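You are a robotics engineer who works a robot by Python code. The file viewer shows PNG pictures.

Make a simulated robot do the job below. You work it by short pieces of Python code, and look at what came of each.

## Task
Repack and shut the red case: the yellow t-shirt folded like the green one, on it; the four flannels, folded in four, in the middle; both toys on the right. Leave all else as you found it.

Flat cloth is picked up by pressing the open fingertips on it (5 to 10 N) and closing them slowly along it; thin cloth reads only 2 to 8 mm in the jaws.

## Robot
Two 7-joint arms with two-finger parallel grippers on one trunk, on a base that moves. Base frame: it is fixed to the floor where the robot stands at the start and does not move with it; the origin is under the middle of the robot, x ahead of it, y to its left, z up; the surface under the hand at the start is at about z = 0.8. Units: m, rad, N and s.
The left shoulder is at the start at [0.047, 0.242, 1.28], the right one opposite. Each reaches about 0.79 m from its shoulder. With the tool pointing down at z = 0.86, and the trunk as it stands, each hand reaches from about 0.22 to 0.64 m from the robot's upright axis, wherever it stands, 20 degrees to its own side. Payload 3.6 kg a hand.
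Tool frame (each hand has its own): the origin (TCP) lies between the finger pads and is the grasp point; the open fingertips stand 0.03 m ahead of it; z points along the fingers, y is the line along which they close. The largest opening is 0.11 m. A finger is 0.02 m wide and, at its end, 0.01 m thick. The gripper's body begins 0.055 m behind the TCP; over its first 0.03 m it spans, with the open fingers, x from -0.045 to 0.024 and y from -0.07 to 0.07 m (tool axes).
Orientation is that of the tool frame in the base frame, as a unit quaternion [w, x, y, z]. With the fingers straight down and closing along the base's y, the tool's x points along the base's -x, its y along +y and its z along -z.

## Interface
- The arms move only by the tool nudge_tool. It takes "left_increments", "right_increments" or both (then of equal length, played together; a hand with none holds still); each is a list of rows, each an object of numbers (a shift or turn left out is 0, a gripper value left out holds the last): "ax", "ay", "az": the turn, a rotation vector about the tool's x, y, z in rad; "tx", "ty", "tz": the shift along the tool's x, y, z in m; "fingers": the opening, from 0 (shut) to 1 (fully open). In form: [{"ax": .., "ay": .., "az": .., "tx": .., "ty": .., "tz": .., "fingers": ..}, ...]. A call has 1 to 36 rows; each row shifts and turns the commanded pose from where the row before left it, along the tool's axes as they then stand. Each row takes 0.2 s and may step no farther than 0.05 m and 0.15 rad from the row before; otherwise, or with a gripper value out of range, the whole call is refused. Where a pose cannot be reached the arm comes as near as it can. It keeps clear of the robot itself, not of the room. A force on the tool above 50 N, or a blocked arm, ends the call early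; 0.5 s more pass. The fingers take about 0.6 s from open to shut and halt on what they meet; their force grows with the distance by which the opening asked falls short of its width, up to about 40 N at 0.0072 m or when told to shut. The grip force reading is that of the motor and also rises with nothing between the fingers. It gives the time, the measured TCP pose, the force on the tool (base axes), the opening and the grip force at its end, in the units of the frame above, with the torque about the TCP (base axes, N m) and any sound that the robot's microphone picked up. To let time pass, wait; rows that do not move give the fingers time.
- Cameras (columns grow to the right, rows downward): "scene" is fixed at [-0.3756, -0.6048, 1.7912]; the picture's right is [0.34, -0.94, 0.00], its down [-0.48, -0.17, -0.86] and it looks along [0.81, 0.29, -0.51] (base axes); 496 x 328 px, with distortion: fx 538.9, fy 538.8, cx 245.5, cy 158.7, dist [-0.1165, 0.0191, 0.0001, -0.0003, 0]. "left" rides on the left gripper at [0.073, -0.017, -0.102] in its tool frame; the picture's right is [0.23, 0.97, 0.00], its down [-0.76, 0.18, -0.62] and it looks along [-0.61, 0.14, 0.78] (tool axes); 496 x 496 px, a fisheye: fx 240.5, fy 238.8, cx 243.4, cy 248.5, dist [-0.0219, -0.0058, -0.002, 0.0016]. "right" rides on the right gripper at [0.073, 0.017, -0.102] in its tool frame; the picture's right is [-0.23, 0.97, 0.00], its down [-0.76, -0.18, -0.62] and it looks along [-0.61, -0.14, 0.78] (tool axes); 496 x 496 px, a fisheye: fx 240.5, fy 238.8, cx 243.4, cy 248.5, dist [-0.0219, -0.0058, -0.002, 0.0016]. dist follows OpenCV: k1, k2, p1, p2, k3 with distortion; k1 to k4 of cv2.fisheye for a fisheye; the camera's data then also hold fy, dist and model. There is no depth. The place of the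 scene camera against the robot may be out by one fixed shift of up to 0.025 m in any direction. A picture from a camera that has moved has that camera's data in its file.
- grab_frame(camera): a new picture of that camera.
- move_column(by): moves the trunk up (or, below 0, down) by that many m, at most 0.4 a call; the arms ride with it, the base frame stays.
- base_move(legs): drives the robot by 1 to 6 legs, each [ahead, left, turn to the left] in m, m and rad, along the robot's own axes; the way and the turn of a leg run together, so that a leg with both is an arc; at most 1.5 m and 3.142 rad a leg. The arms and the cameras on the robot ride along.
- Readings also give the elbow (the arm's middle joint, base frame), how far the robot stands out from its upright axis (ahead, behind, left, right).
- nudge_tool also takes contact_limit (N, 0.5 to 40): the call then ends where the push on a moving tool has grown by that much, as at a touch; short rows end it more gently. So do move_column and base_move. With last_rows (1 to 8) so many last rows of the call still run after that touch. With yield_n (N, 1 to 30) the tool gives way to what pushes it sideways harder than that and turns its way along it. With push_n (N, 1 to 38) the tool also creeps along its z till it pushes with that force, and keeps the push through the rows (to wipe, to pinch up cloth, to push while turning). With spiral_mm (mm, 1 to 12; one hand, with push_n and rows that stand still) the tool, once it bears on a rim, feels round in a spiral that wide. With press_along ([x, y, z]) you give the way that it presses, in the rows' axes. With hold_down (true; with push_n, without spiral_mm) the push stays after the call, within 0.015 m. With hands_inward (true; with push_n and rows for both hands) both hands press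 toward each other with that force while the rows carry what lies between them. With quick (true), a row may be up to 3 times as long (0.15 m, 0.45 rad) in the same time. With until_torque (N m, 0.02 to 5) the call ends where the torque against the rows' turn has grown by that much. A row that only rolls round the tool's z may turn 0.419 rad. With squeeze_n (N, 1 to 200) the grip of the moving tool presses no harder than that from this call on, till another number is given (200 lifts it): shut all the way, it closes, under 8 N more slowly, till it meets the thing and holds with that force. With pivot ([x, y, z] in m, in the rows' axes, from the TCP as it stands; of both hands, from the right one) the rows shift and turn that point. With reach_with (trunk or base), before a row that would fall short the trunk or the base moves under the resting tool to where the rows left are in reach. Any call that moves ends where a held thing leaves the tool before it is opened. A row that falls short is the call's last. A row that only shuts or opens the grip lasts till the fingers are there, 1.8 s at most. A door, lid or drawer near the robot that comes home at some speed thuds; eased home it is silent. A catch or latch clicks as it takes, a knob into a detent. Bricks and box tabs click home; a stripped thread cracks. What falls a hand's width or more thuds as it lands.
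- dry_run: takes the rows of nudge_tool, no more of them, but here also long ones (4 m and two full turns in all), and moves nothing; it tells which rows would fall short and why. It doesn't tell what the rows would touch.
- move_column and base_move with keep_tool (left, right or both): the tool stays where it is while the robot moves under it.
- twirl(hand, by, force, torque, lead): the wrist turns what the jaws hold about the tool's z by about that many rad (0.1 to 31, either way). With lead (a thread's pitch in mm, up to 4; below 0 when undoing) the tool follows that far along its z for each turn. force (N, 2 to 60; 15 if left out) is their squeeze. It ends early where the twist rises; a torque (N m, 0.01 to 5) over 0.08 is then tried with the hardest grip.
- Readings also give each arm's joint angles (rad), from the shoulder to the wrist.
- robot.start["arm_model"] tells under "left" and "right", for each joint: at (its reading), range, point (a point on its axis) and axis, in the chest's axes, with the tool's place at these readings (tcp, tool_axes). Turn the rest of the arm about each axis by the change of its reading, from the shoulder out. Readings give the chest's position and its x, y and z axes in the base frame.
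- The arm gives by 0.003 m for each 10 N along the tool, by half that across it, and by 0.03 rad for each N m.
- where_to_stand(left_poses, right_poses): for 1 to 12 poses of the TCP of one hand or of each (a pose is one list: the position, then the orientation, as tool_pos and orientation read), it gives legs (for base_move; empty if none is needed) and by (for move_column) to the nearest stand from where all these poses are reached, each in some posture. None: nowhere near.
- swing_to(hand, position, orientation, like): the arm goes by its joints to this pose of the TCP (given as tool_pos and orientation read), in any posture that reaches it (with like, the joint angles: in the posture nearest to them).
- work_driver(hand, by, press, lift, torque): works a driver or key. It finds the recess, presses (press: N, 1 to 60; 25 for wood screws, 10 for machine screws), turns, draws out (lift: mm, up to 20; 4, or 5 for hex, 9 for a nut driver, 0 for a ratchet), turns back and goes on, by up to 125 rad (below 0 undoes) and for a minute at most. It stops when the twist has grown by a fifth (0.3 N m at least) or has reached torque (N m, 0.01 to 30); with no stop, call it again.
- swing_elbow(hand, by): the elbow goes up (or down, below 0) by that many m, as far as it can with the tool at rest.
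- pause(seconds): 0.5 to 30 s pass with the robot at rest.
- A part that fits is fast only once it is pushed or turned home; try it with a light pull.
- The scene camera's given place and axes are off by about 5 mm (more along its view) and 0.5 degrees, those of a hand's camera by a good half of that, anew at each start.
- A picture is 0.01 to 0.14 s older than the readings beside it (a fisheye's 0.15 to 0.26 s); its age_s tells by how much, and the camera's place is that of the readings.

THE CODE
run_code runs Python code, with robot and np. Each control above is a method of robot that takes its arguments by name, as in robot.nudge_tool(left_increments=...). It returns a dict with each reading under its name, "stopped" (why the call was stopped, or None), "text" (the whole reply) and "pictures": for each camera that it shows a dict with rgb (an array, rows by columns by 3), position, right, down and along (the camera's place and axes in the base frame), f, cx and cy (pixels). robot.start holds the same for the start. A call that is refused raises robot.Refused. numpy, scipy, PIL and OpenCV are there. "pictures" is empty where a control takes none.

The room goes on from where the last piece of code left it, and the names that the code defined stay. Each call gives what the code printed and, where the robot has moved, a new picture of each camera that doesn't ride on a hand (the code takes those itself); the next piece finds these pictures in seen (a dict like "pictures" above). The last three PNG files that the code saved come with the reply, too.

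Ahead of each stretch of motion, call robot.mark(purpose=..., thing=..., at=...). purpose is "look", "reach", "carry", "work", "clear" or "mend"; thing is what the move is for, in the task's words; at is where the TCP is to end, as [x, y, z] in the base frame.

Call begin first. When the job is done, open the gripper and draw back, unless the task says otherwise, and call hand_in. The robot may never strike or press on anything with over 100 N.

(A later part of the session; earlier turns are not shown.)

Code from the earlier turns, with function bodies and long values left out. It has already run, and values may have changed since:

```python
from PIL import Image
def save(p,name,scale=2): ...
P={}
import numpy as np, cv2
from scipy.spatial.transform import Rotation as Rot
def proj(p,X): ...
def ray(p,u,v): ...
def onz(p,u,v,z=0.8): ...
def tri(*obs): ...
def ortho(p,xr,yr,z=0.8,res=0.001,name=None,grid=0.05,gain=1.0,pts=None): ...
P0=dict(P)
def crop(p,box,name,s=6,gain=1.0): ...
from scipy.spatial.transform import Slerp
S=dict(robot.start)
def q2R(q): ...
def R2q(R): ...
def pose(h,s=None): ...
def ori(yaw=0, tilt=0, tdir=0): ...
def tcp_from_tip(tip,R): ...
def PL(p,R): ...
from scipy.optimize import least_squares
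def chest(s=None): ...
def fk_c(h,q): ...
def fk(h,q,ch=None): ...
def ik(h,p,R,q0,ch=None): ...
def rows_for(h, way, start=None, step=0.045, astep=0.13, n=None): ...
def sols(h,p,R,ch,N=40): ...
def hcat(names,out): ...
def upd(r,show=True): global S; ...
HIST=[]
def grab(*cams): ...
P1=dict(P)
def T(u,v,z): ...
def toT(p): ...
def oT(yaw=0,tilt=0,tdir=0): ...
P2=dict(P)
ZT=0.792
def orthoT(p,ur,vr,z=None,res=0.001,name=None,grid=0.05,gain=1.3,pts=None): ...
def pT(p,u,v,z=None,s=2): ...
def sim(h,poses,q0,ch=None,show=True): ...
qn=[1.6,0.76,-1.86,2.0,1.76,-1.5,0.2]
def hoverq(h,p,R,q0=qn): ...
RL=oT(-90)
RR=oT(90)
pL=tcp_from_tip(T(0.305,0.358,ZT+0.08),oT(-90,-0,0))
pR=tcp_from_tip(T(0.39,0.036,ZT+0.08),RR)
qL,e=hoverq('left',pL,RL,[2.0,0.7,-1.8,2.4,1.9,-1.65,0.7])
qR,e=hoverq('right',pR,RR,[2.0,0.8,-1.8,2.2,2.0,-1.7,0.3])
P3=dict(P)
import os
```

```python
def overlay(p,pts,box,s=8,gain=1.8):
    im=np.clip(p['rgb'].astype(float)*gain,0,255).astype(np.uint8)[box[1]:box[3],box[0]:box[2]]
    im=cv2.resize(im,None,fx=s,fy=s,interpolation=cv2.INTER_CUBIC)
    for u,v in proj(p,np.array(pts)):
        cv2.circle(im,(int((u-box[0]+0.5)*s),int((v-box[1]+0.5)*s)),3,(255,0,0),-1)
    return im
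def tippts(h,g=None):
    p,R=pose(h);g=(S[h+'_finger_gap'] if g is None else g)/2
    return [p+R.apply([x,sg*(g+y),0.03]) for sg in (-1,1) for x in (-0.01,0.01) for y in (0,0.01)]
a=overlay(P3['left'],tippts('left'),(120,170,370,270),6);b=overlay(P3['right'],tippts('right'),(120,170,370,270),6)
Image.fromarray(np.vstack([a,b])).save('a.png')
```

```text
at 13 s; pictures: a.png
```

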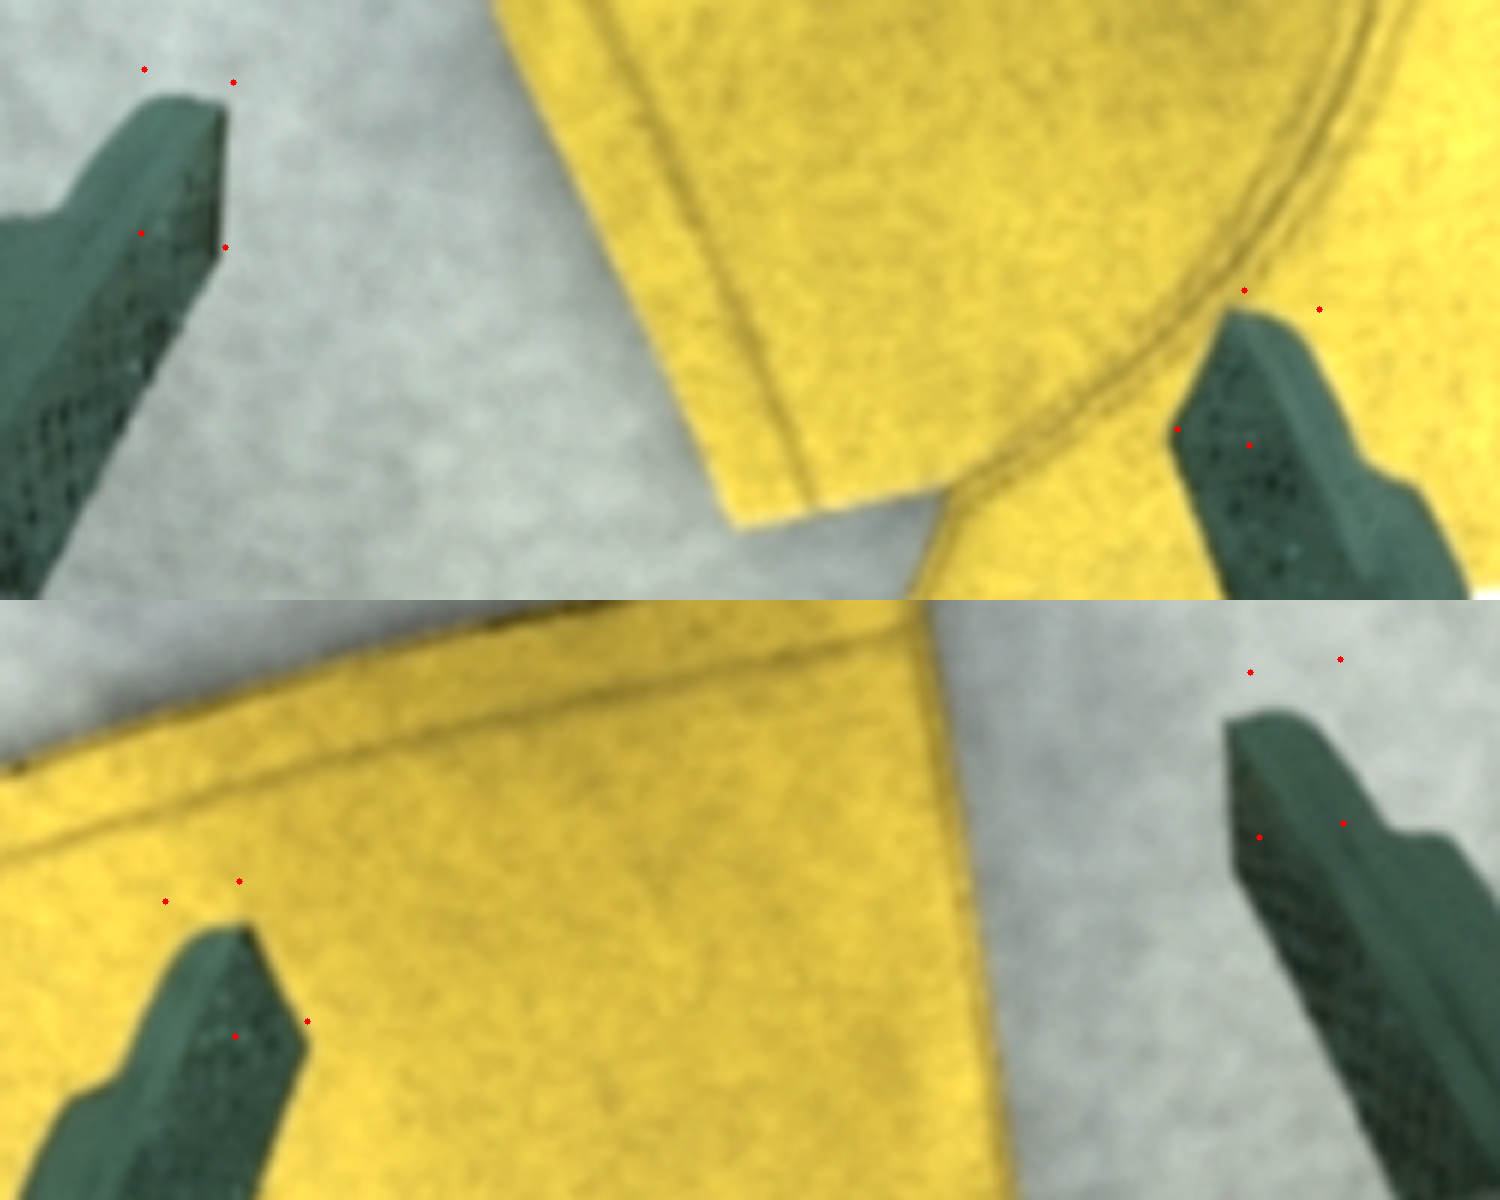

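```python
OBS={'left':[(228,105),(222,255),(1228,305),(1169,438)],'right':[(250,325),(310,447),(1226,120),(1234,272)]}
CAMD={}
for h in OBS:
    p,R=pose(h);cam=P3[h]
    uv=np.array(OBS[h])/6+np.array([120,170])-0.5
    def f(x):
        c=dict(cam);c['position']=cam['position']+x[0]*cam['right']+x[1]*cam['down']+x[2]*cam['along']
        X=np.array([p+R.apply([sx*x[3],sy*0.055,0.03]) for sy in (-1,1) for sx in (1,-1)])
        return np.r_[(proj(c,X)-uv).ravel()/0.5,x[:3]/0.004]
    r=least_squares(f,[0,0,0,0.01]);CAMD[h]=r.x[:3];print(h,r.x.round(4),r.fun.round(1))
def fix(h,p):
    if h not in CAMD or p.get('fixed'): return p
    c=dict(p);x=CAMD[h];c['position']=p['position']+x[0]*p['right']+x[1]*p['down']+x[2]*p['along'];c['fixed']=True;return c
for D in (P0,P1,P2,P3,P):
    for h in ('left','right'): D[h]=fix(h,D[h])
def grab(*cams):
    for c in cams:
        r=robot.grab_frame(camera=c);P[c]=fix(c,r['pictures'][c]);HIST.append((c,P[c]))
    return [P[c] for c in cams]
print('tip',toT(tri((P3['left'],404/2,337/2),(P2['left'],724/2,331/2),(P0['left'],787/2,309/2))[0]),pT(P3['left'],404,337,0.8))
print('cuff low',toT(tri((P3['left'],485/2,516/2),(P2['left'],596/2,362/2))[0]),pT(P3['left'],485,516,0.8))
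print('hem',toT(tri((P3['right'],544/2,316/2),(P2['right'],743/2,414/2),(P1['right'],896/2,345/2),(P2['left'],277/2,344/2),(P1['left'],536/2,317/2))[0]),pT(P3['right'],544,316,0.8),pT(P3['right'],69,469,0.8))
```

```text
left [ 0.001  -0.0012 -0.0014  0.0093] [ 0.2 -0.3 -0.2  0.3  0.6  0.6 -0.6 -0.6  0.3 -0.3 -0.4]
right [ 0.0011 -0.0035 -0.0055  0.0094] [-0.5 -0.8  0.2  0.2  0.   0.8  0.2 -0.4  0.3 -0.9 -1.4]
tip [0.26942178 0.360765   0.80806512] [0.26947182 0.35745405 0.8       ]
cuff low [0.32648919 0.27024952 0.80923318] [0.32766917 0.26265647 0.8       ]
hem [0.362499   0.02319417 0.79995334] [0.36068416 0.02210248 0.8       ] [0.69627154 0.02273089 0.8       ]
at 13 s; pictures: none, as the robot has not moved
```

```python
from scipy.interpolate import CubicSpline,PchipInterpolator
from scipy.spatial.transform import RotationSpline
def K(u,v,z,yaw,tilt=0,tdir=0,g=None):
    # key pose by fingertip place in table axes; g = opening in m
    R=oT(yaw,tilt,tdir);return (tcp_from_tip(T(u,v,z),R),R,None if g is None else min(1.0,g/0.11))
def tipT(h):
    p,R=pose(h);return toT(p+R.apply([0,0,0.03]))
def plan(ways,step=0.04,astep=0.12,ease=True,nmax=36):
    # ways: {hand:[key,...]} equal numbers of keys; smooth path through keys
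    hs=list(ways);n=len(ways[hs[0]])
    Ps={h:np.array([pose(h)[0]]+[k[0] for k in ways[h]]) for h in hs}
    Rs={h:Rot.concatenate([pose(h)[1]]+[k[1] for k in ways[h]]) for h in hs}
    d=[]
    for i in range(n):
        d.append(max(0.3,max(max(np.linalg.norm(Ps[h][i+1]-Ps[h][i])/step,(Rs[h][i].inv()*Rs[h][i+1]).magnitude()/astep) for h in hs)))
    t=np.r_[0,np.cumsum(d)]
    N=int(np.ceil(t[-1]))+(1 if ease else 0)
    while True:
        if ease and N>=4:
            w=np.ones(N);w[0]=0.55;w[-1]=0.45
        else: w=np.ones(N)
        ts=np.r_[0,np.cumsum(w)]/w.sum()*t[-1];ts[-1]=t[-1]
        out={};ok=True;poses={}
        for h in hs:
            pp=PchipInterpolator(t,Ps[h])(ts) if n>1 else Ps[h][0]+np.outer(ts/t[-1],Ps[h][1]-Ps[h][0])
            rr=Slerp(t,Rs[h])(np.clip(ts,0,t[-1]))
            fs=[k[2] for k in ways[h]]
            ff=None
            if any(f is not None for f in fs):
                cur=FC[h];vals=[cur]
                for f in fs:
                    cur=cur if f is None else f;vals.append(cur)
                ff=np.interp(ts,t,vals)
            rows=[]
            for i in range(1,N+1):
                dd=rr[i-1].inv().apply(pp[i]-pp[i-1]);a=(rr[i-1].inv()*rr[i]).as_rotvec()
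                if np.linalg.norm(dd)>0.0495 or np.linalg.norm(a)>0.149: ok=False
                row=dict(tx=dd[0],ty=dd[1],tz=dd[2],ax=a[0],ay=a[1],az=a[2])
                if ff is not None: row['fingers']=np.clip(ff[i],0,1)
                rows.append({k:float(v) for k,v in row.items()})
            out[h+'_increments']=rows;poses[h]=list(zip(pp,[rr[i] for i in range(N+1)]))
        if ok: break
        N+=1
    return out,poses
FC={'left':1.0,'right':1.0}
def nudge(show=True,**kw):
    r=robot.nudge_tool(**kw)
    for h in FC:
        for row in kw.get(h+'_increments',[]) or []:
            if 'fingers' in row: FC[h]=row['fingers']
    upd(r,False)
    if show: status(r)
    return r
def status(r):
    print('t',r.get('time_s'),'stopped:',r.get('stopped'))
    for h in ['left','right']:
        print(' ',h,'tip',tipT(h).round(4),'F',S[h+'_contact_force'],'gap',S[h+'_finger_gap'],S[h+'_gripper_force'],'q',np.round(S[h+'_joint angles'],2).tolist())
    extra=[l for l in r['text'].split('\n') if not any(l.startswith(k) for k in ['time_s','left_','right_','trunk tr','stands','chest','robot x','pictures'])]
    if extra: print(' ',extra)
def check(ways,**kw):
    rows,_=plan(ways,**kw);n=len(list(rows.values())[0])
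    if n>36: print('rows',n);rows={k:v[:36] for k,v in rows.items()}
    t=robot.dry_run(**rows)['text'];print(n,'rows:',t);return t
def go(ways,step=0.04,astep=0.12,force=False,show=True,**kw):
    rows,_=plan(ways,step,astep);n=len(list(rows.values())[0])
    for i in range(0,n,36):
        part={k:v[i:i+36] for k,v in rows.items()}
        t=robot.dry_run(**part)['text']
        if 'every row is in reach' not in t:
            print('DRY:',t)
            if not force: raise RuntimeError('short')
        r=nudge(show=show,**part,**kw)
        if r['stopped']: break
    return r
def mark(purpose,thing,key): robot.mark(purpose=purpose,thing=thing,at=[float(x) for x in key[0]])
kL=K(0.301,0.354,0.815,-90,g=0.04);kR=K(0.391,0.035,0.815,90,g=0.04)
mark('reach','yellow t-shirt',kL)
go({'left':[kL],'right':[kR]},step=0.02)
r=nudge(left_increments=[{}]*5,right_increments=[{}]*5,push_n=7)
print(r['text'])
grab('left','right')
save(P['left'],'left.png');save(P['right'],'right.png')
```

```text
t 14.9 stopped: None
  left tip [0.3011 0.3537 0.8156] F [-0.1, 0.1, 0.1] gap 0.0399 0.1 q [1.94, 0.68, -1.85, 2.4, 1.96, -1.63, 0.65]
  right tip [0.3909 0.0349 0.8166] F [0.0, -0.1, 0.2] gap 0.0399 0.0 q [1.92, 0.82, -1.8, 2.13, 2.03, -1.67, 0.24]
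  ["left joints allow a turn about the tool's z of: [4.189, -2.443]", "right joints allow a turn about the tool's z of: [3.142, -3.84]"]
t 16.3 stopped: None
  left tip [0.3013 0.354  0.8051] F [-0.3, 0.2, 1.6] gap 0.0399 0.1 q [1.92, 0.67, -1.86, 2.4, 1.92, -1.62, 0.64]
  right tip [0.3909 0.0359 0.8049] F [0.0, -0.3, 0.6] gap 0.0399 0.0 q [1.88, 0.82, -1.81, 2.12, 2.0, -1.65, 0.24]
  ["left joints allow a turn about the tool's z of: [4.189, -2.443]", "right joints allow a turn about the tool's z of: [2.967, -3.84]"]
time_s: 16.3
left_tool_pos: [0.328, 0.3294, 0.8351]
left_orientation: [0.0, 0.733, 0.681, 0.0]
left_contact_force: [-0.3, 0.2, 1.6]
left_mean force: [0.06, -0.01, 0.45]
left_wrist_torque: [-0.02, 0.0, -0.01]
left_finger_gap: 0.0399
left_gripper_force: 0.1
left_joint angles: [1.916, 0.674, -1.864, 2.395, 1.923, -1.625, 0.644]
left_elbow: [0.3641, 0.6091, 1.09]
right_tool_pos: [0.3926, 0.0053, 0.8349]
right_orientation: [0.0, -0.678, 0.735, 0.001]
right_contact_force: [0.0, -0.3, 0.6]
right_mean force: [0.13, -0.15, 0.12]
right_wrist_torque: [0.02, 0.0, 0.0]
right_finger_gap: 0.0399
right_gripper_force: 0.0
right_joint angles: [1.883, 0.819, -1.81, 2.121, 1.995, -1.653, 0.236]
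right_elbow: [0.27, -0.2511, 1.0819]
left joints allow a turn about the tool's z of: [4.189, -2.443]
right joints allow a turn about the tool's z of: [2.967, -3.84]
trunk travel left (down, up): [-0.195, 0.568]
robot x, y, heading: [-0.0432, 0.2236, -0.08]
stands out: [0.5, 0.3, 0.48, 0.52]
chest position: [0.0525, 0.2171, 1.0811]
chest axes: [[0.9631, -0.075, -0.2584], [0.0776, 0.997, 0.0], [0.2576, -0.0201, 0.966]]
at 16 s; pictures: scene, left.png, right.png
```

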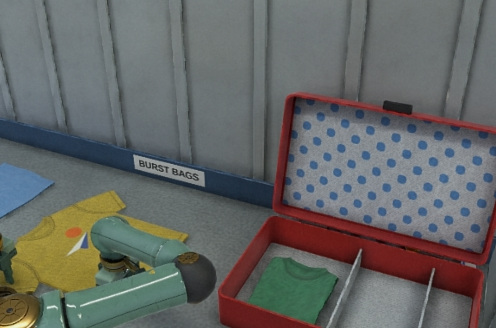

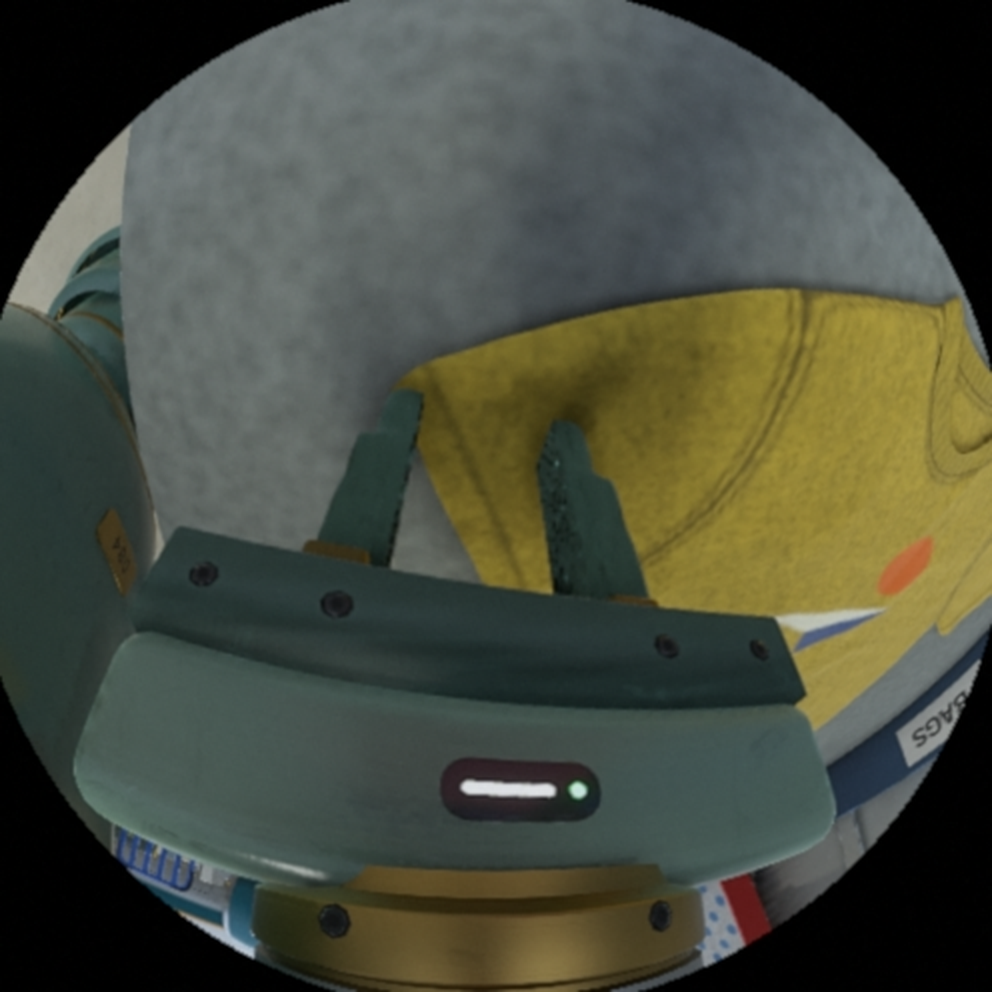

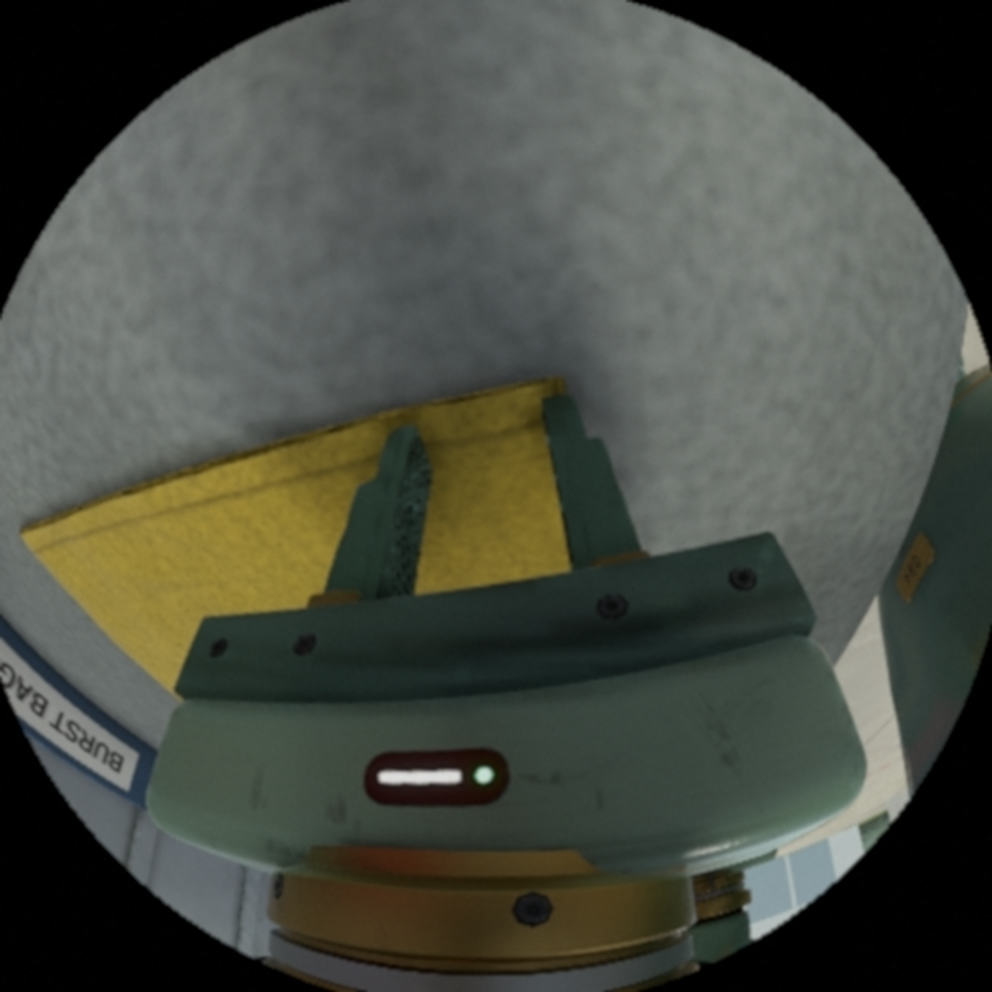

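```python
def pinch(hs,n0=5,n=8,push=7):
    kw={}
    for h in hs:
        f0=FC[h];kw[h+'_increments']=[{}]*n0+[{'fingers':float(f0*(1-(i+1)/n))} for i in range(n)]+[{'fingers':0.0}]
    return nudge(push_n=push,**kw)
robot.mark(purpose='work',thing='yellow t-shirt',at=S['left_tool_pos'])
r=pinch(['left','right'])
def zoomtips(name='z.png',hs=('left','right'),box=(130,120,370,310),s=4,gain=1.6):
    ims=[]
    for h in hs:
        im=np.clip(P[h]['rgb'].astype(float)*gain,0,255).astype(np.uint8)[box[1]:box[3],box[0]:box[2]]
        ims.append(cv2.resize(im,None,fx=s,fy=s,interpolation=cv2.INTER_CUBIC))
    Image.fromarray(np.hstack(ims)).save(name)
def both(name='lr.png',s=2,gain=1.3):
    zoomtips(name,box=(0,0,496,400),s=s,gain=gain)
grab('left','right');zoomtips()
```

```text
t 25.5 stopped: None
  left tip [0.3008 0.3538 0.8046] F [-0.2, 0.7, 6.0] gap 0.0051 4.2 q [1.91, 0.68, -1.86, 2.39, 1.92, -1.62, 0.64]
  right tip [0.3909 0.0357 0.8034] F [-1.5, -0.7, 9.0] gap 0.0048 4.4 q [1.87, 0.82, -1.8, 2.12, 1.98, -1.65, 0.23]
  ["left joints allow a turn about the tool's z of: [4.189, -2.443]", "right joints allow a turn about the tool's z of: [2.967, -3.84]"]
at 26 s; pictures: scene, z.png
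```

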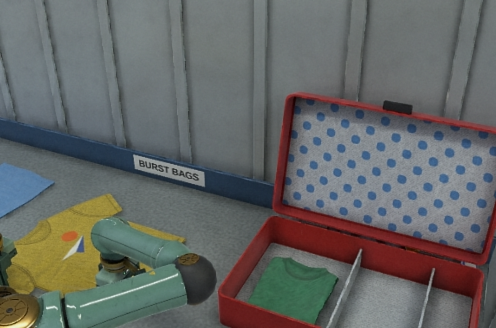

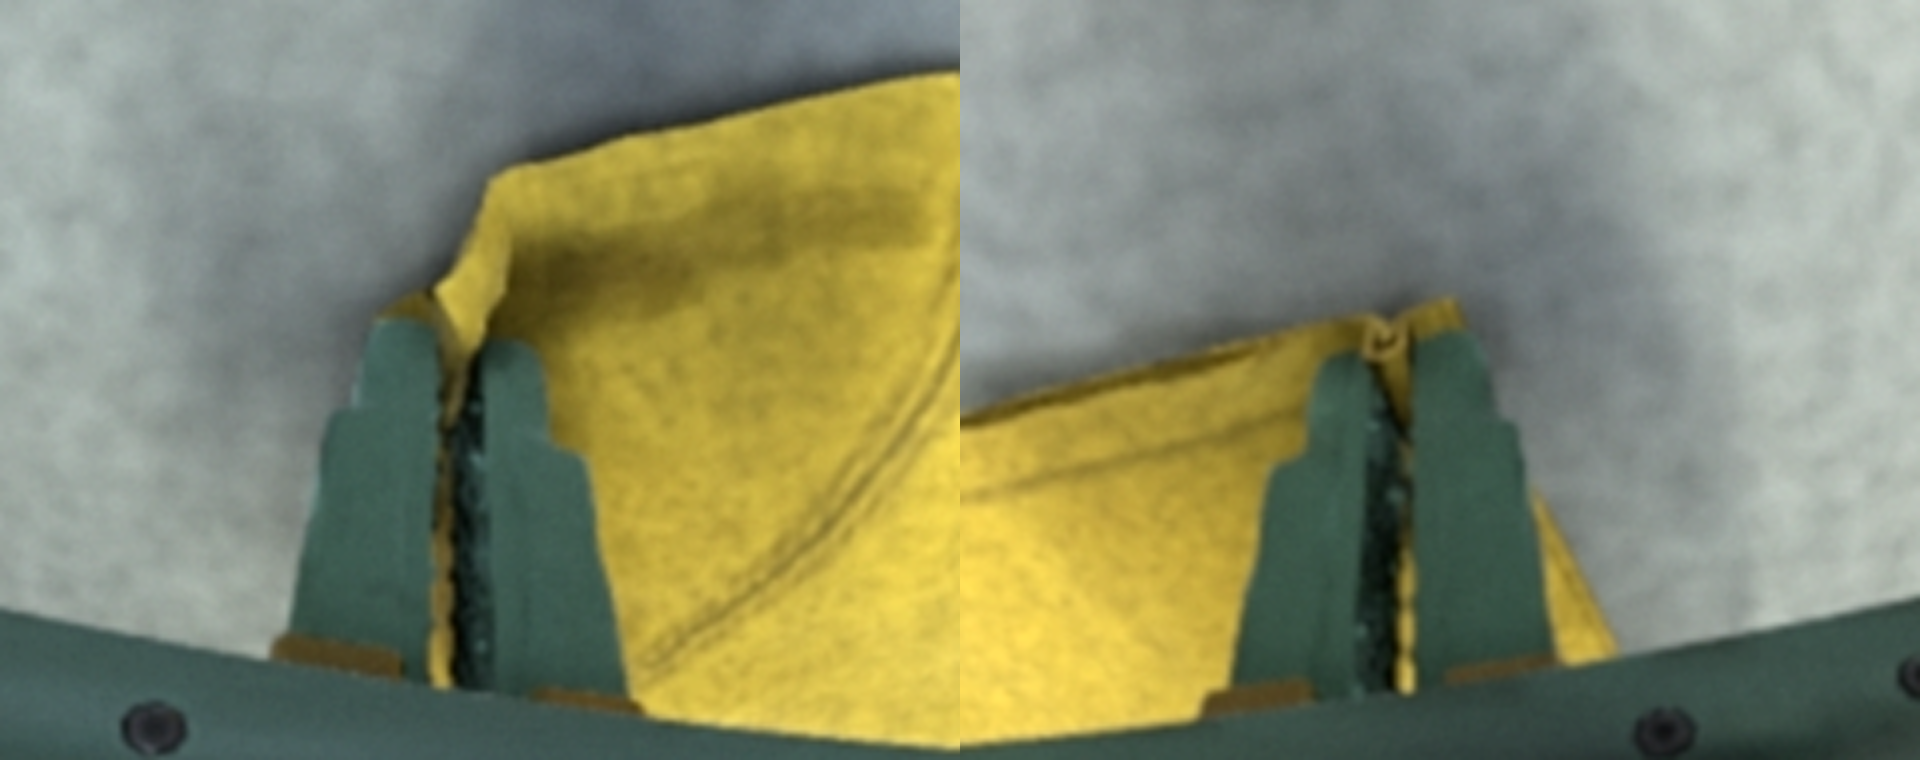

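```python
ZT=0.801
vL,vR=0.354,0.037
up={'left':[K(0.326,vL,0.938,-90,10),K(0.347,vL,1.082,-90,25),K(0.36,vL,1.21,-90,45),K(0.36,vL,1.30,-90,55)],
    'right':[K(0.395,vR,0.88,90,10),K(0.385,vR,1.0,90,25),K(0.368,vR,1.12,90,45),K(0.36,vR,1.21,90,55)]}
check(up,step=0.03)
mark('work','yellow t-shirt',up['left'][-1])
go({h:up[h][:1] for h in up},step=0.025)
grab('left','right');both()
```

```text
18 rows: every row is in reach
t 27.5 stopped: None
  left tip [0.3264 0.354  0.936 ] F [0.4, -0.1, -0.3] gap 0.0036 39.8 q [2.3, 0.7, -1.72, 2.41, 2.28, -1.73, 0.65]
  right tip [0.3949 0.0366 0.8765] F [-0.1, 0.1, -0.2] gap 0.0033 40.2 q [2.06, 0.86, -1.76, 2.26, 2.03, -1.73, 0.37]
  ["left joints allow a turn about the tool's z of: [4.363, -2.793]", "right joints allow a turn about the tool's z of: [2.793, -4.014]"]
at 28 s; pictures: scene, lr.png
```

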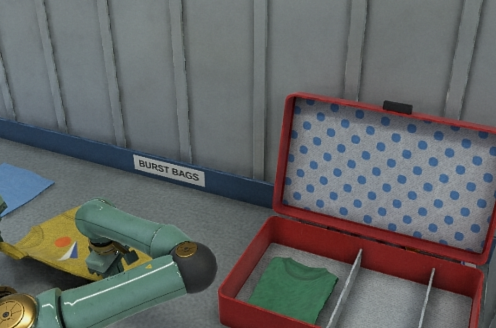

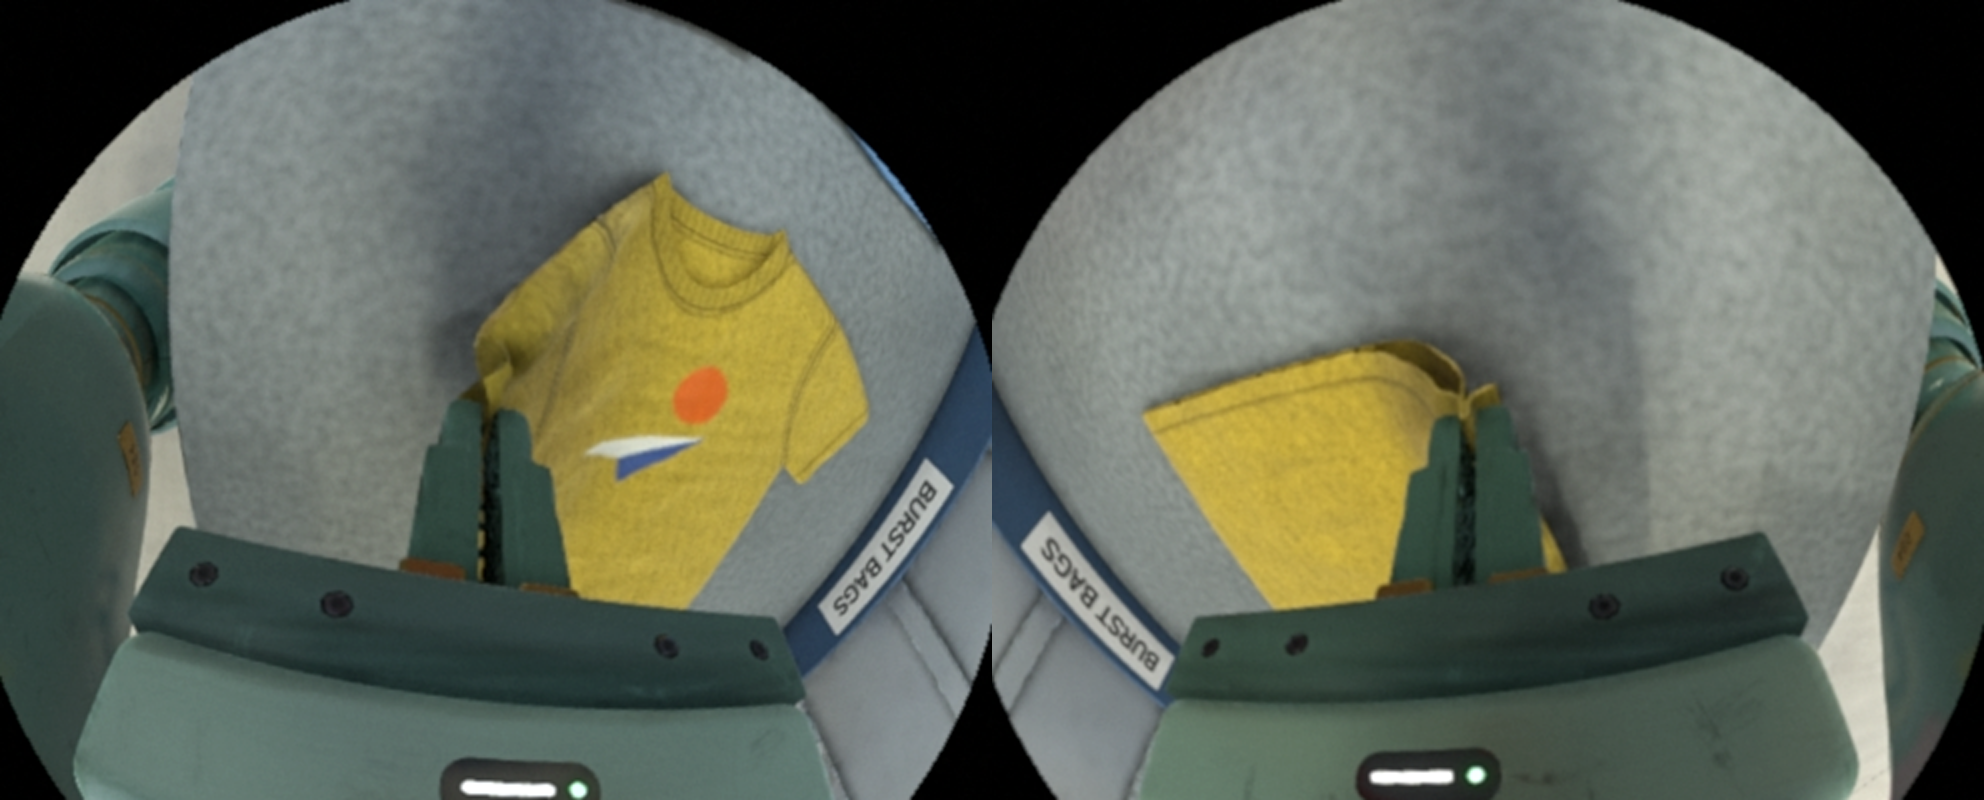

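```python
go({h:up[h][1:] for h in up},step=0.025)
grab('left','right');both()
```

```text
t 31.5 stopped: None
  left tip [0.3599 0.3545 1.2986] F [0.1, -0.7, 0.0] gap 0.0033 40.0 q [2.88, 0.62, -1.35, 1.95, 2.54, -2.25, 0.59]
  right tip [0.3586 0.0376 1.21  ] F [0.0, 0.4, -0.7] gap 0.0033 40.0 q [2.76, 0.87, -1.35, 2.32, 2.44, -2.14, 0.63]
  ["left joints allow a turn about the tool's z of: [4.014, -2.443]", "right joints allow a turn about the tool's z of: [2.443, -4.189]"]
at 32 s; pictures: scene, lr.png
```

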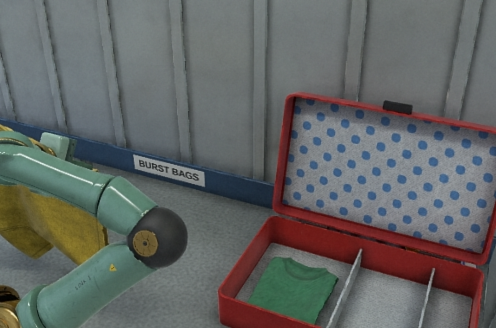

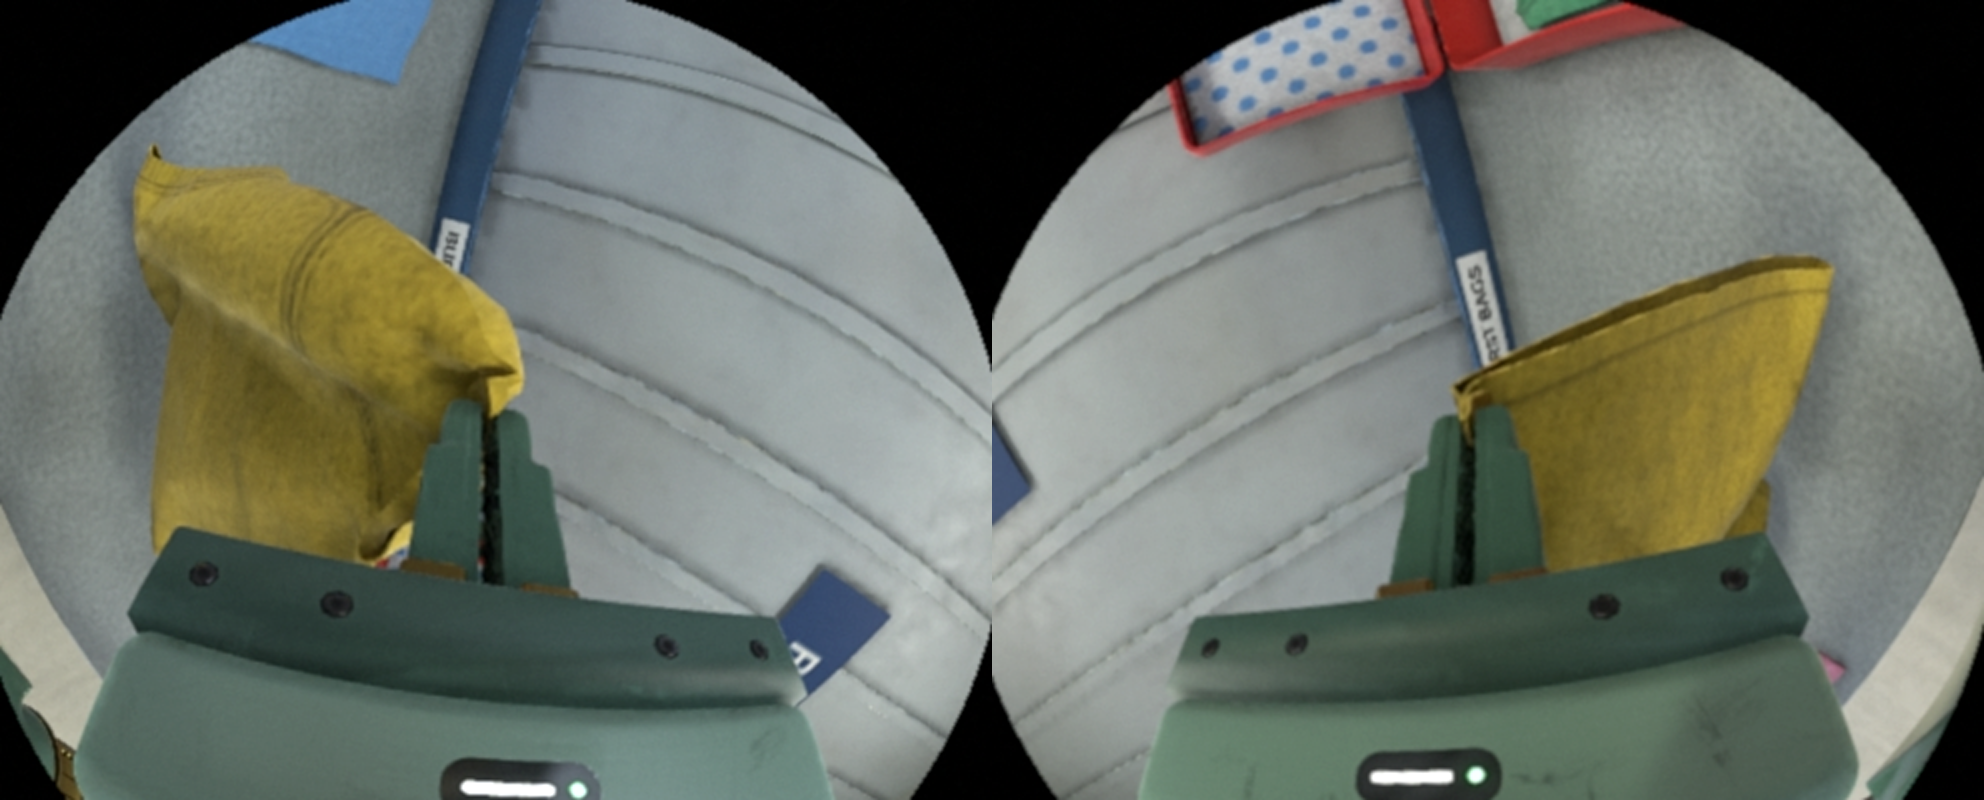

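```python
grab('scene');P4=dict(P)
crop(P['scene'],(0,120,160,300),'a.png',6,1.6)
def onu(p,u,v,U,s=2):
    d=toT(ray(p,u/s,v/s));o=toT(p['position']);return o+d*(U-o[0])/d[0]
print('hem low',toT(tri((P['right'],(1832-992)/2,262/2),(P['scene'],108,243))[0]),onu(P['right'],1832-992,262,0.36))
print('sleeve low',onu(P['scene'],35,259,0.36,1),onu(P['scene'],53,246,0.36,1),onu(P['scene'],108,243,0.36,1))
print('neck',toT(ray(P['left'],153/2,146/2)),toT(P['left']['position']))
```

```text
hem low [ 0.3037417  -0.02278088  1.0955797 ] [0.36       0.04932519 0.82660343]
sleeve low [0.36       0.23886685 0.91887916] [0.36       0.16430075 0.98676972] [ 0.36       -0.00488813  1.05509415]
neck [ 0.28868136  0.03614596 -0.95674267] [0.24211854 0.43030846 1.36007743]
at 32 s; pictures: a.png
```

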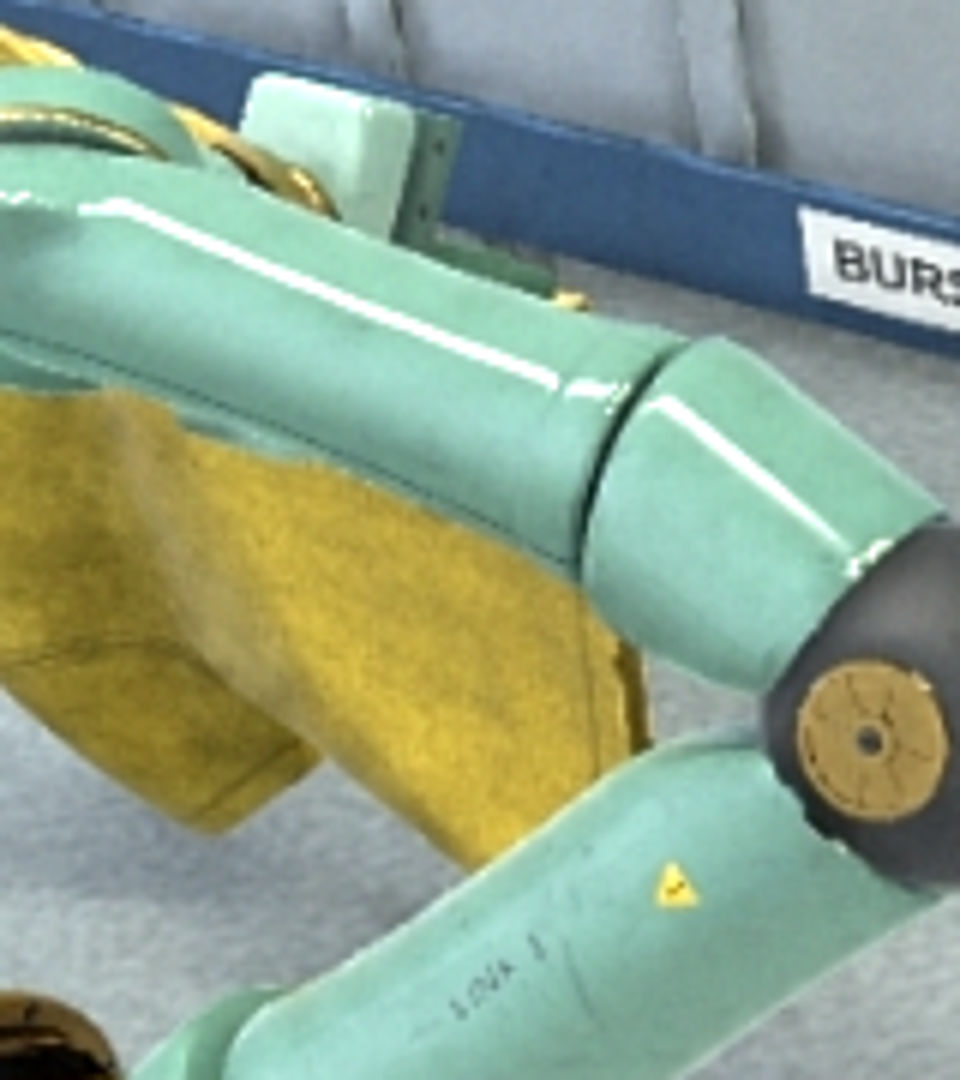

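```python
def pair(u,z,tilt,dz=0.09,du=0.0):
    return K(u+du,vL,z+dz,-90,tilt),K(u,vR,z,90,tilt)
def ways(ps): return {'left':[p[0] for p in ps],'right':[p[1] for p in ps]}
for u,t in [(0.25,55),(0.25,45),(0.28,55),(0.28,45),(0.28,65),(0.3,50)]:
    print(u,t);check(ways([pair(u,1.20,t),pair(u+0.12,1.14,t)]),step=0.025)
```

```text
0.25 55
11 rows: left hand would fall short: row 3, 4 (row 3: joint 1, 5 at its end (1 is at the shoulder); short by 0.009 m and 0.0 rad; another posture of the arm reaches the last pose; with reach_with the robot looks for a place from which the rows are in reach)
right hand would fall short: row 5, 9 (row 5: joint 1, 5 at its end (1 is at the shoulder); short by 0.006 m and 0.0 rad; the last pose is in reach with the trunk moved by -0.05 m; with reach_with the robot looks for a place from which the rows are in reach)
0.25 45
11 rows: left hand would fall short: row 3, 4, 5 (row 3: joint 1, 5 at its end (1 is at the shoulder); short by 0.02 m and 0.035 rad; another posture of the arm reaches the last pose; with reach_with the robot looks for a place from which the rows are in reach)
right hand would fall short: row 4, 5 (row 4: joint 1, 5 at its end (1 is at the shoulder); short by 0.012 m and 0.035 rad; another posture of the arm reaches the last pose; with reach_with the robot looks for a place from which the rows are in reach)
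0.28 55
10 rows: every row is in reach
0.28 45
10 rows: left hand would fall short: row 3, 4 (row 3: joint 1, 5 at its end (1 is at the shoulder); short by 0.012 m and 0.035 rad; another posture of the arm reaches the last pose; with reach_with the robot looks for a place from which the rows are in reach)
0.28 65
10 rows: right hand would fall short: row 3, 4, 5, 6, 7, 8 (row 3: joint 4 at its end (1 is at the shoulder); short by 0.003 m and 0.017 rad; the last pose is in reach with the trunk moved by -0.05 m; with reach_with the robot looks for a place from which the rows are in reach)
0.3 50
9 rows: every row is in reach
at 32 s; pictures: scene
```

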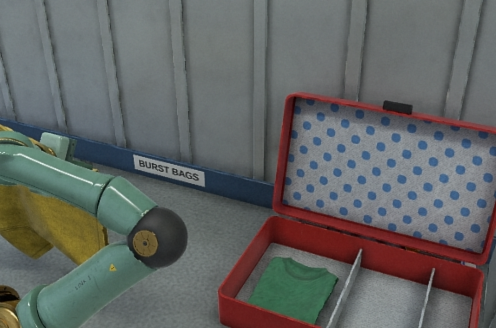

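```python
crop(P['right'],(330,110,440,290),'a.png',6,1.8)
X,res=tri((P['right'],(1768-992)/2,485/2),(P['scene'],53.5,126+119.5));print(toT(X),res)
for U in (0.38,0.4,0.42,0.44,0.46): print(U,onu(P['scene'],35,259,U,1).round(3),onu(P['right'],1768-992,485,U).round(3))
```

```text
[0.33503619 0.1485002  1.02128759] [np.float64(0.013676278456441576), np.float64(0.013676278456441465)]
0.38 [0.38  0.264 0.893] [0.38  0.264 0.903]
0.4 [0.4   0.29  0.868] [0.4   0.307 0.851]
0.42 [0.42  0.315 0.843] [0.42  0.35  0.799]
0.44 [0.44  0.34  0.817] [0.44  0.392 0.747]
0.46 [0.46  0.366 0.792] [0.46  0.435 0.695]
at 32 s; pictures: a.png
```

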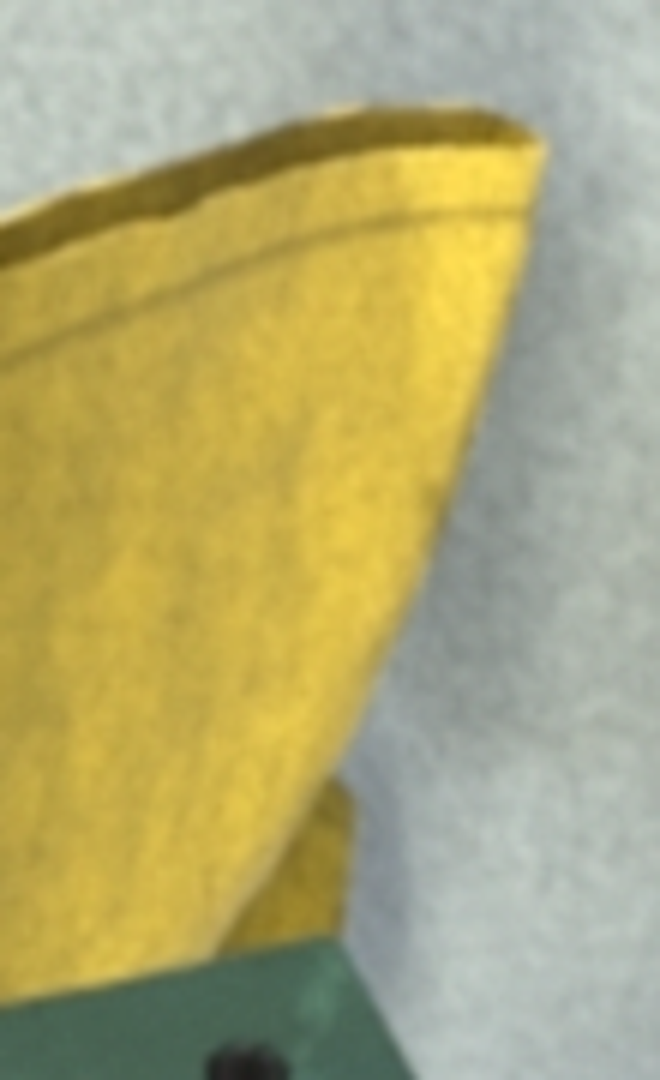

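```python
s0=robot.start
pl,Rl=pose('left',s0);pr,Rr=pose('right',s0)
Xs=np.array([pl+Rl.apply([0,0.06,0.03]),pl+Rl.apply([0,-0.06,0.03]),pr+Rr.apply([0,-0.06,0.03]),
  onz(P0['right'],879/2,500/2,0.803),onz(P0['right'],636/2,526/2,0.807),onz(P0['right'],572/2,516/2,0.82)*0+onz(P0['right'],607/2,507/2,0.82)])
print(Xs.round(3));print(proj(P0['scene'],Xs).round(1))
Image.fromarray(overlay(P0['scene'],Xs,(50,140,380,290),5,1.3)).save('a.png')
```

```text
[[ 0.346  0.015  1.212]
 [ 0.347 -0.105  1.213]
 [ 0.258 -0.461  1.237]
 [ 0.805  0.283  0.803]
 [ 0.731 -0.263  0.807]
 [ 0.667 -0.31   0.82 ]]
[[ 73.6 179.9]
 [126.1 190.9]
 [294.4 251.9]
 [108.2 197.9]
 [263.1 249. ]
 [272.6 263.9]]
at 32 s; pictures: a.png
```

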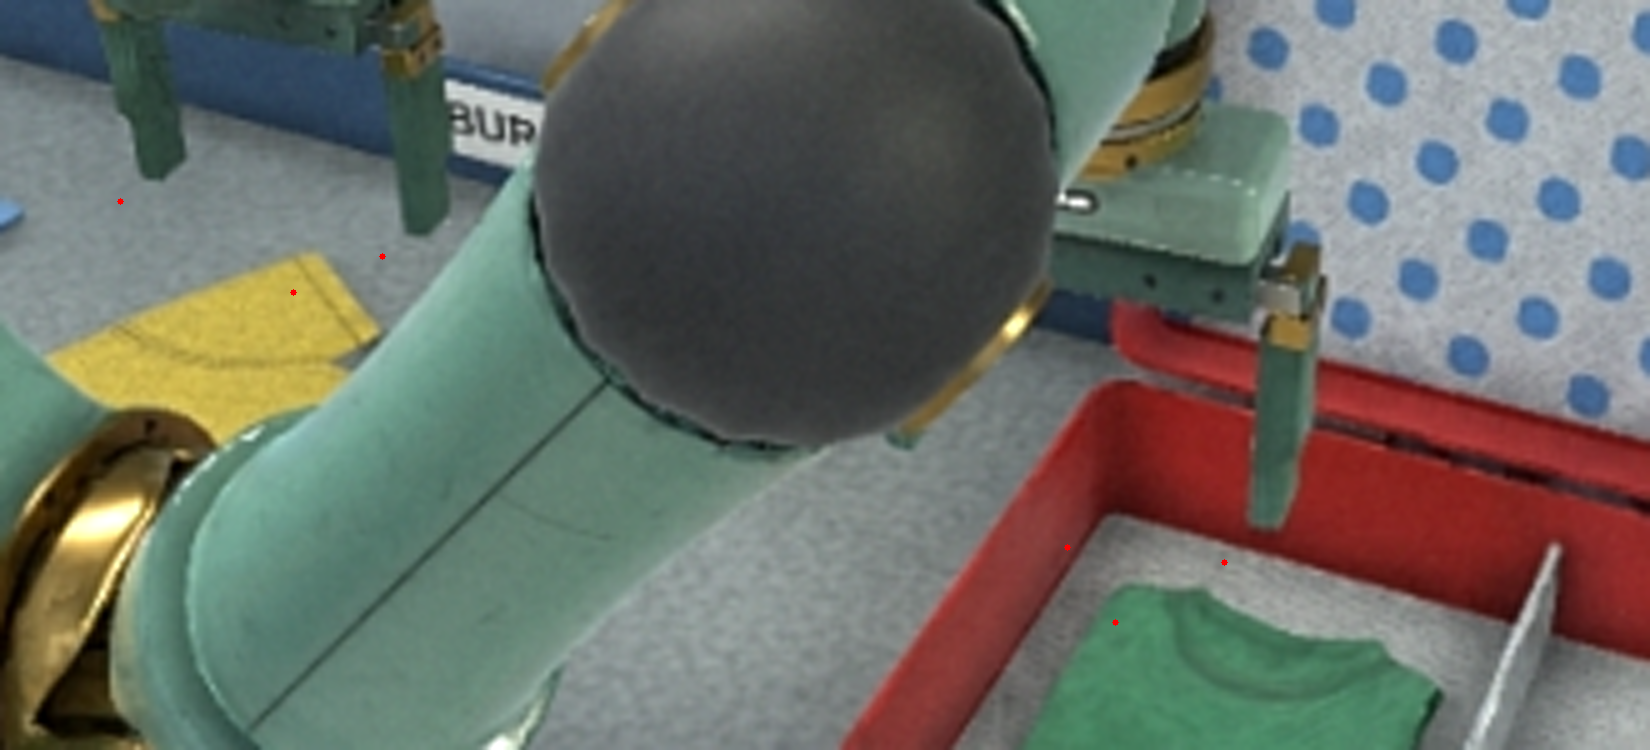

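```python
Xs=np.array([pl+Rl.apply([0,0.06,0.03]),pl+Rl.apply([0,-0.06,0.03]),pr+Rr.apply([0,-0.06,0.03]),[0.812,0.293,0.803],[0.733,-0.268,0.807]])
uvs=np.array([(160,170),(425,226),(1268,521),(315,252),(1112,512)])/5+np.array([50,140])-0.5
def mk(c,x):
    c=dict(c);c['position']=c['position']+x[:3];Q=Rot.from_rotvec(x[3:6])
    for k in ['right','down','along']: c[k]=Q.apply(c[k])
    return c
r=least_squares(lambda x:np.r_[((proj(mk(P0['scene'],x),Xs)-uvs)/np.array([1,1,1,2,2])[:,None]).ravel(),x[:3]/0.015,x[3:]/0.007],np.zeros(6))
SCX=r.x;print(r.x.round(4),r.fun.round(1))
_fix=fix
def fix(h,p):
    if h=='scene':
        if p.get('fixed'): return p
        c=mk(p,SCX);c['fixed']=True;return c
    return _fix(h,p)
for D in (P0,P1,P2,P3,P4,P): D['scene']=fix('scene',D['scene'])
for U in (0.36,0.38,0.4,0.42): print(U,onu(P['scene'],35,259,U,1).round(3),onu(P['scene'],53.5,245.5,U,1).round(3),onu(P['right'],1768-992,485,U).round(3))
```

```text
[-0.0098  0.0076 -0.0036  0.0015  0.0072  0.0024] [ 0.2  0.  -0.2 -0.5  0.1  0.1  0.   0.5 -0.5  0.6 -0.7  0.5 -0.2  0.2
  1.   0.3]
0.36 [0.36  0.272 0.887] [0.36  0.193 0.96 ] [0.36  0.221 0.954]
0.38 [0.38  0.298 0.861] [0.38  0.216 0.936] [0.38  0.264 0.903]
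0.4 [0.4   0.324 0.835] [0.4   0.24  0.912] [0.4   0.307 0.851]
0.42 [0.42  0.35  0.809] [0.42  0.263 0.888] [0.42  0.35  0.799]
at 32 s; pictures: none, as the robot has not moved
```

```python
w=ways([pair(0.282,1.19,55),pair(0.295,1.163,53),pair(0.37,1.145,48),pair(0.46,1.10,42),pair(0.50,1.06,38)])
mark('work','yellow t-shirt',w['left'][-1])
go(w,step=0.02)
grab('left','right','scene');both();crop(P['scene'],(0,120,240,328),'a.png',5,1.5)
```

```text
DRY: right hand would fall short: row 6 (row 6: joint 4 at its end (1 is at the shoulder); short by 0.012 m and 0.017 rad; another posture of the arm reaches the last pose; with reach_with the robot looks for a place from which the rows are in reach)
Traceback (most recent call last):
  File "code25", line 4, in <module>
    go(w,step=0.02)
    ~~^^^^^^^^^^^^^
  File "code16", line 72, in go
    if not force: raise RuntimeError('short')
                  ^^^^^^^^^^^^^^^^^^^^^^^^^^^
RuntimeError: short
at 32 s; pictures: scene
```

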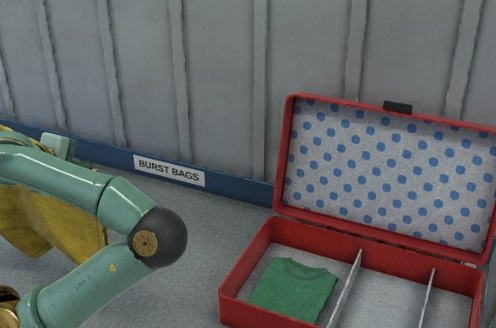

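```python
def pair2(u,z,tl,tr,dz=0.09,du=0.0):
    return K(u+du,vL,z+dz,-90,tl),K(u,vR,z,90,tr)
w=ways([pair2(0.292,1.19,54,48),pair2(0.303,1.163,52,44),pair2(0.375,1.145,48,42),pair2(0.465,1.10,42,38),pair2(0.505,1.06,38,35)])
mark('work','yellow t-shirt',w['left'][-1])
go(w,step=0.02)
grab('left','right','scene');both();crop(P['scene'],(0,120,240,328),'a.png',5,1.5)
```

```text
t 37.1 stopped: None
  left tip [0.5046 0.3537 1.1502] F [0.2, -0.3, 0.1] gap 0.0033 40.3 q [2.26, 0.57, -1.26, 1.82, 2.22, -2.24, 0.43]
  right tip [0.5065 0.0372 1.0601] F [-0.2, 0.3, -0.5] gap 0.003 40.0 q [2.09, 0.78, -1.32, 2.03, 2.04, -2.06, 0.32]
  ["left joints allow a turn about the tool's z of: [3.84, -2.967]", "right joints allow a turn about the tool's z of: [2.793, -3.665]"]
at 37 s; pictures: scene, lr.png, a.png
```

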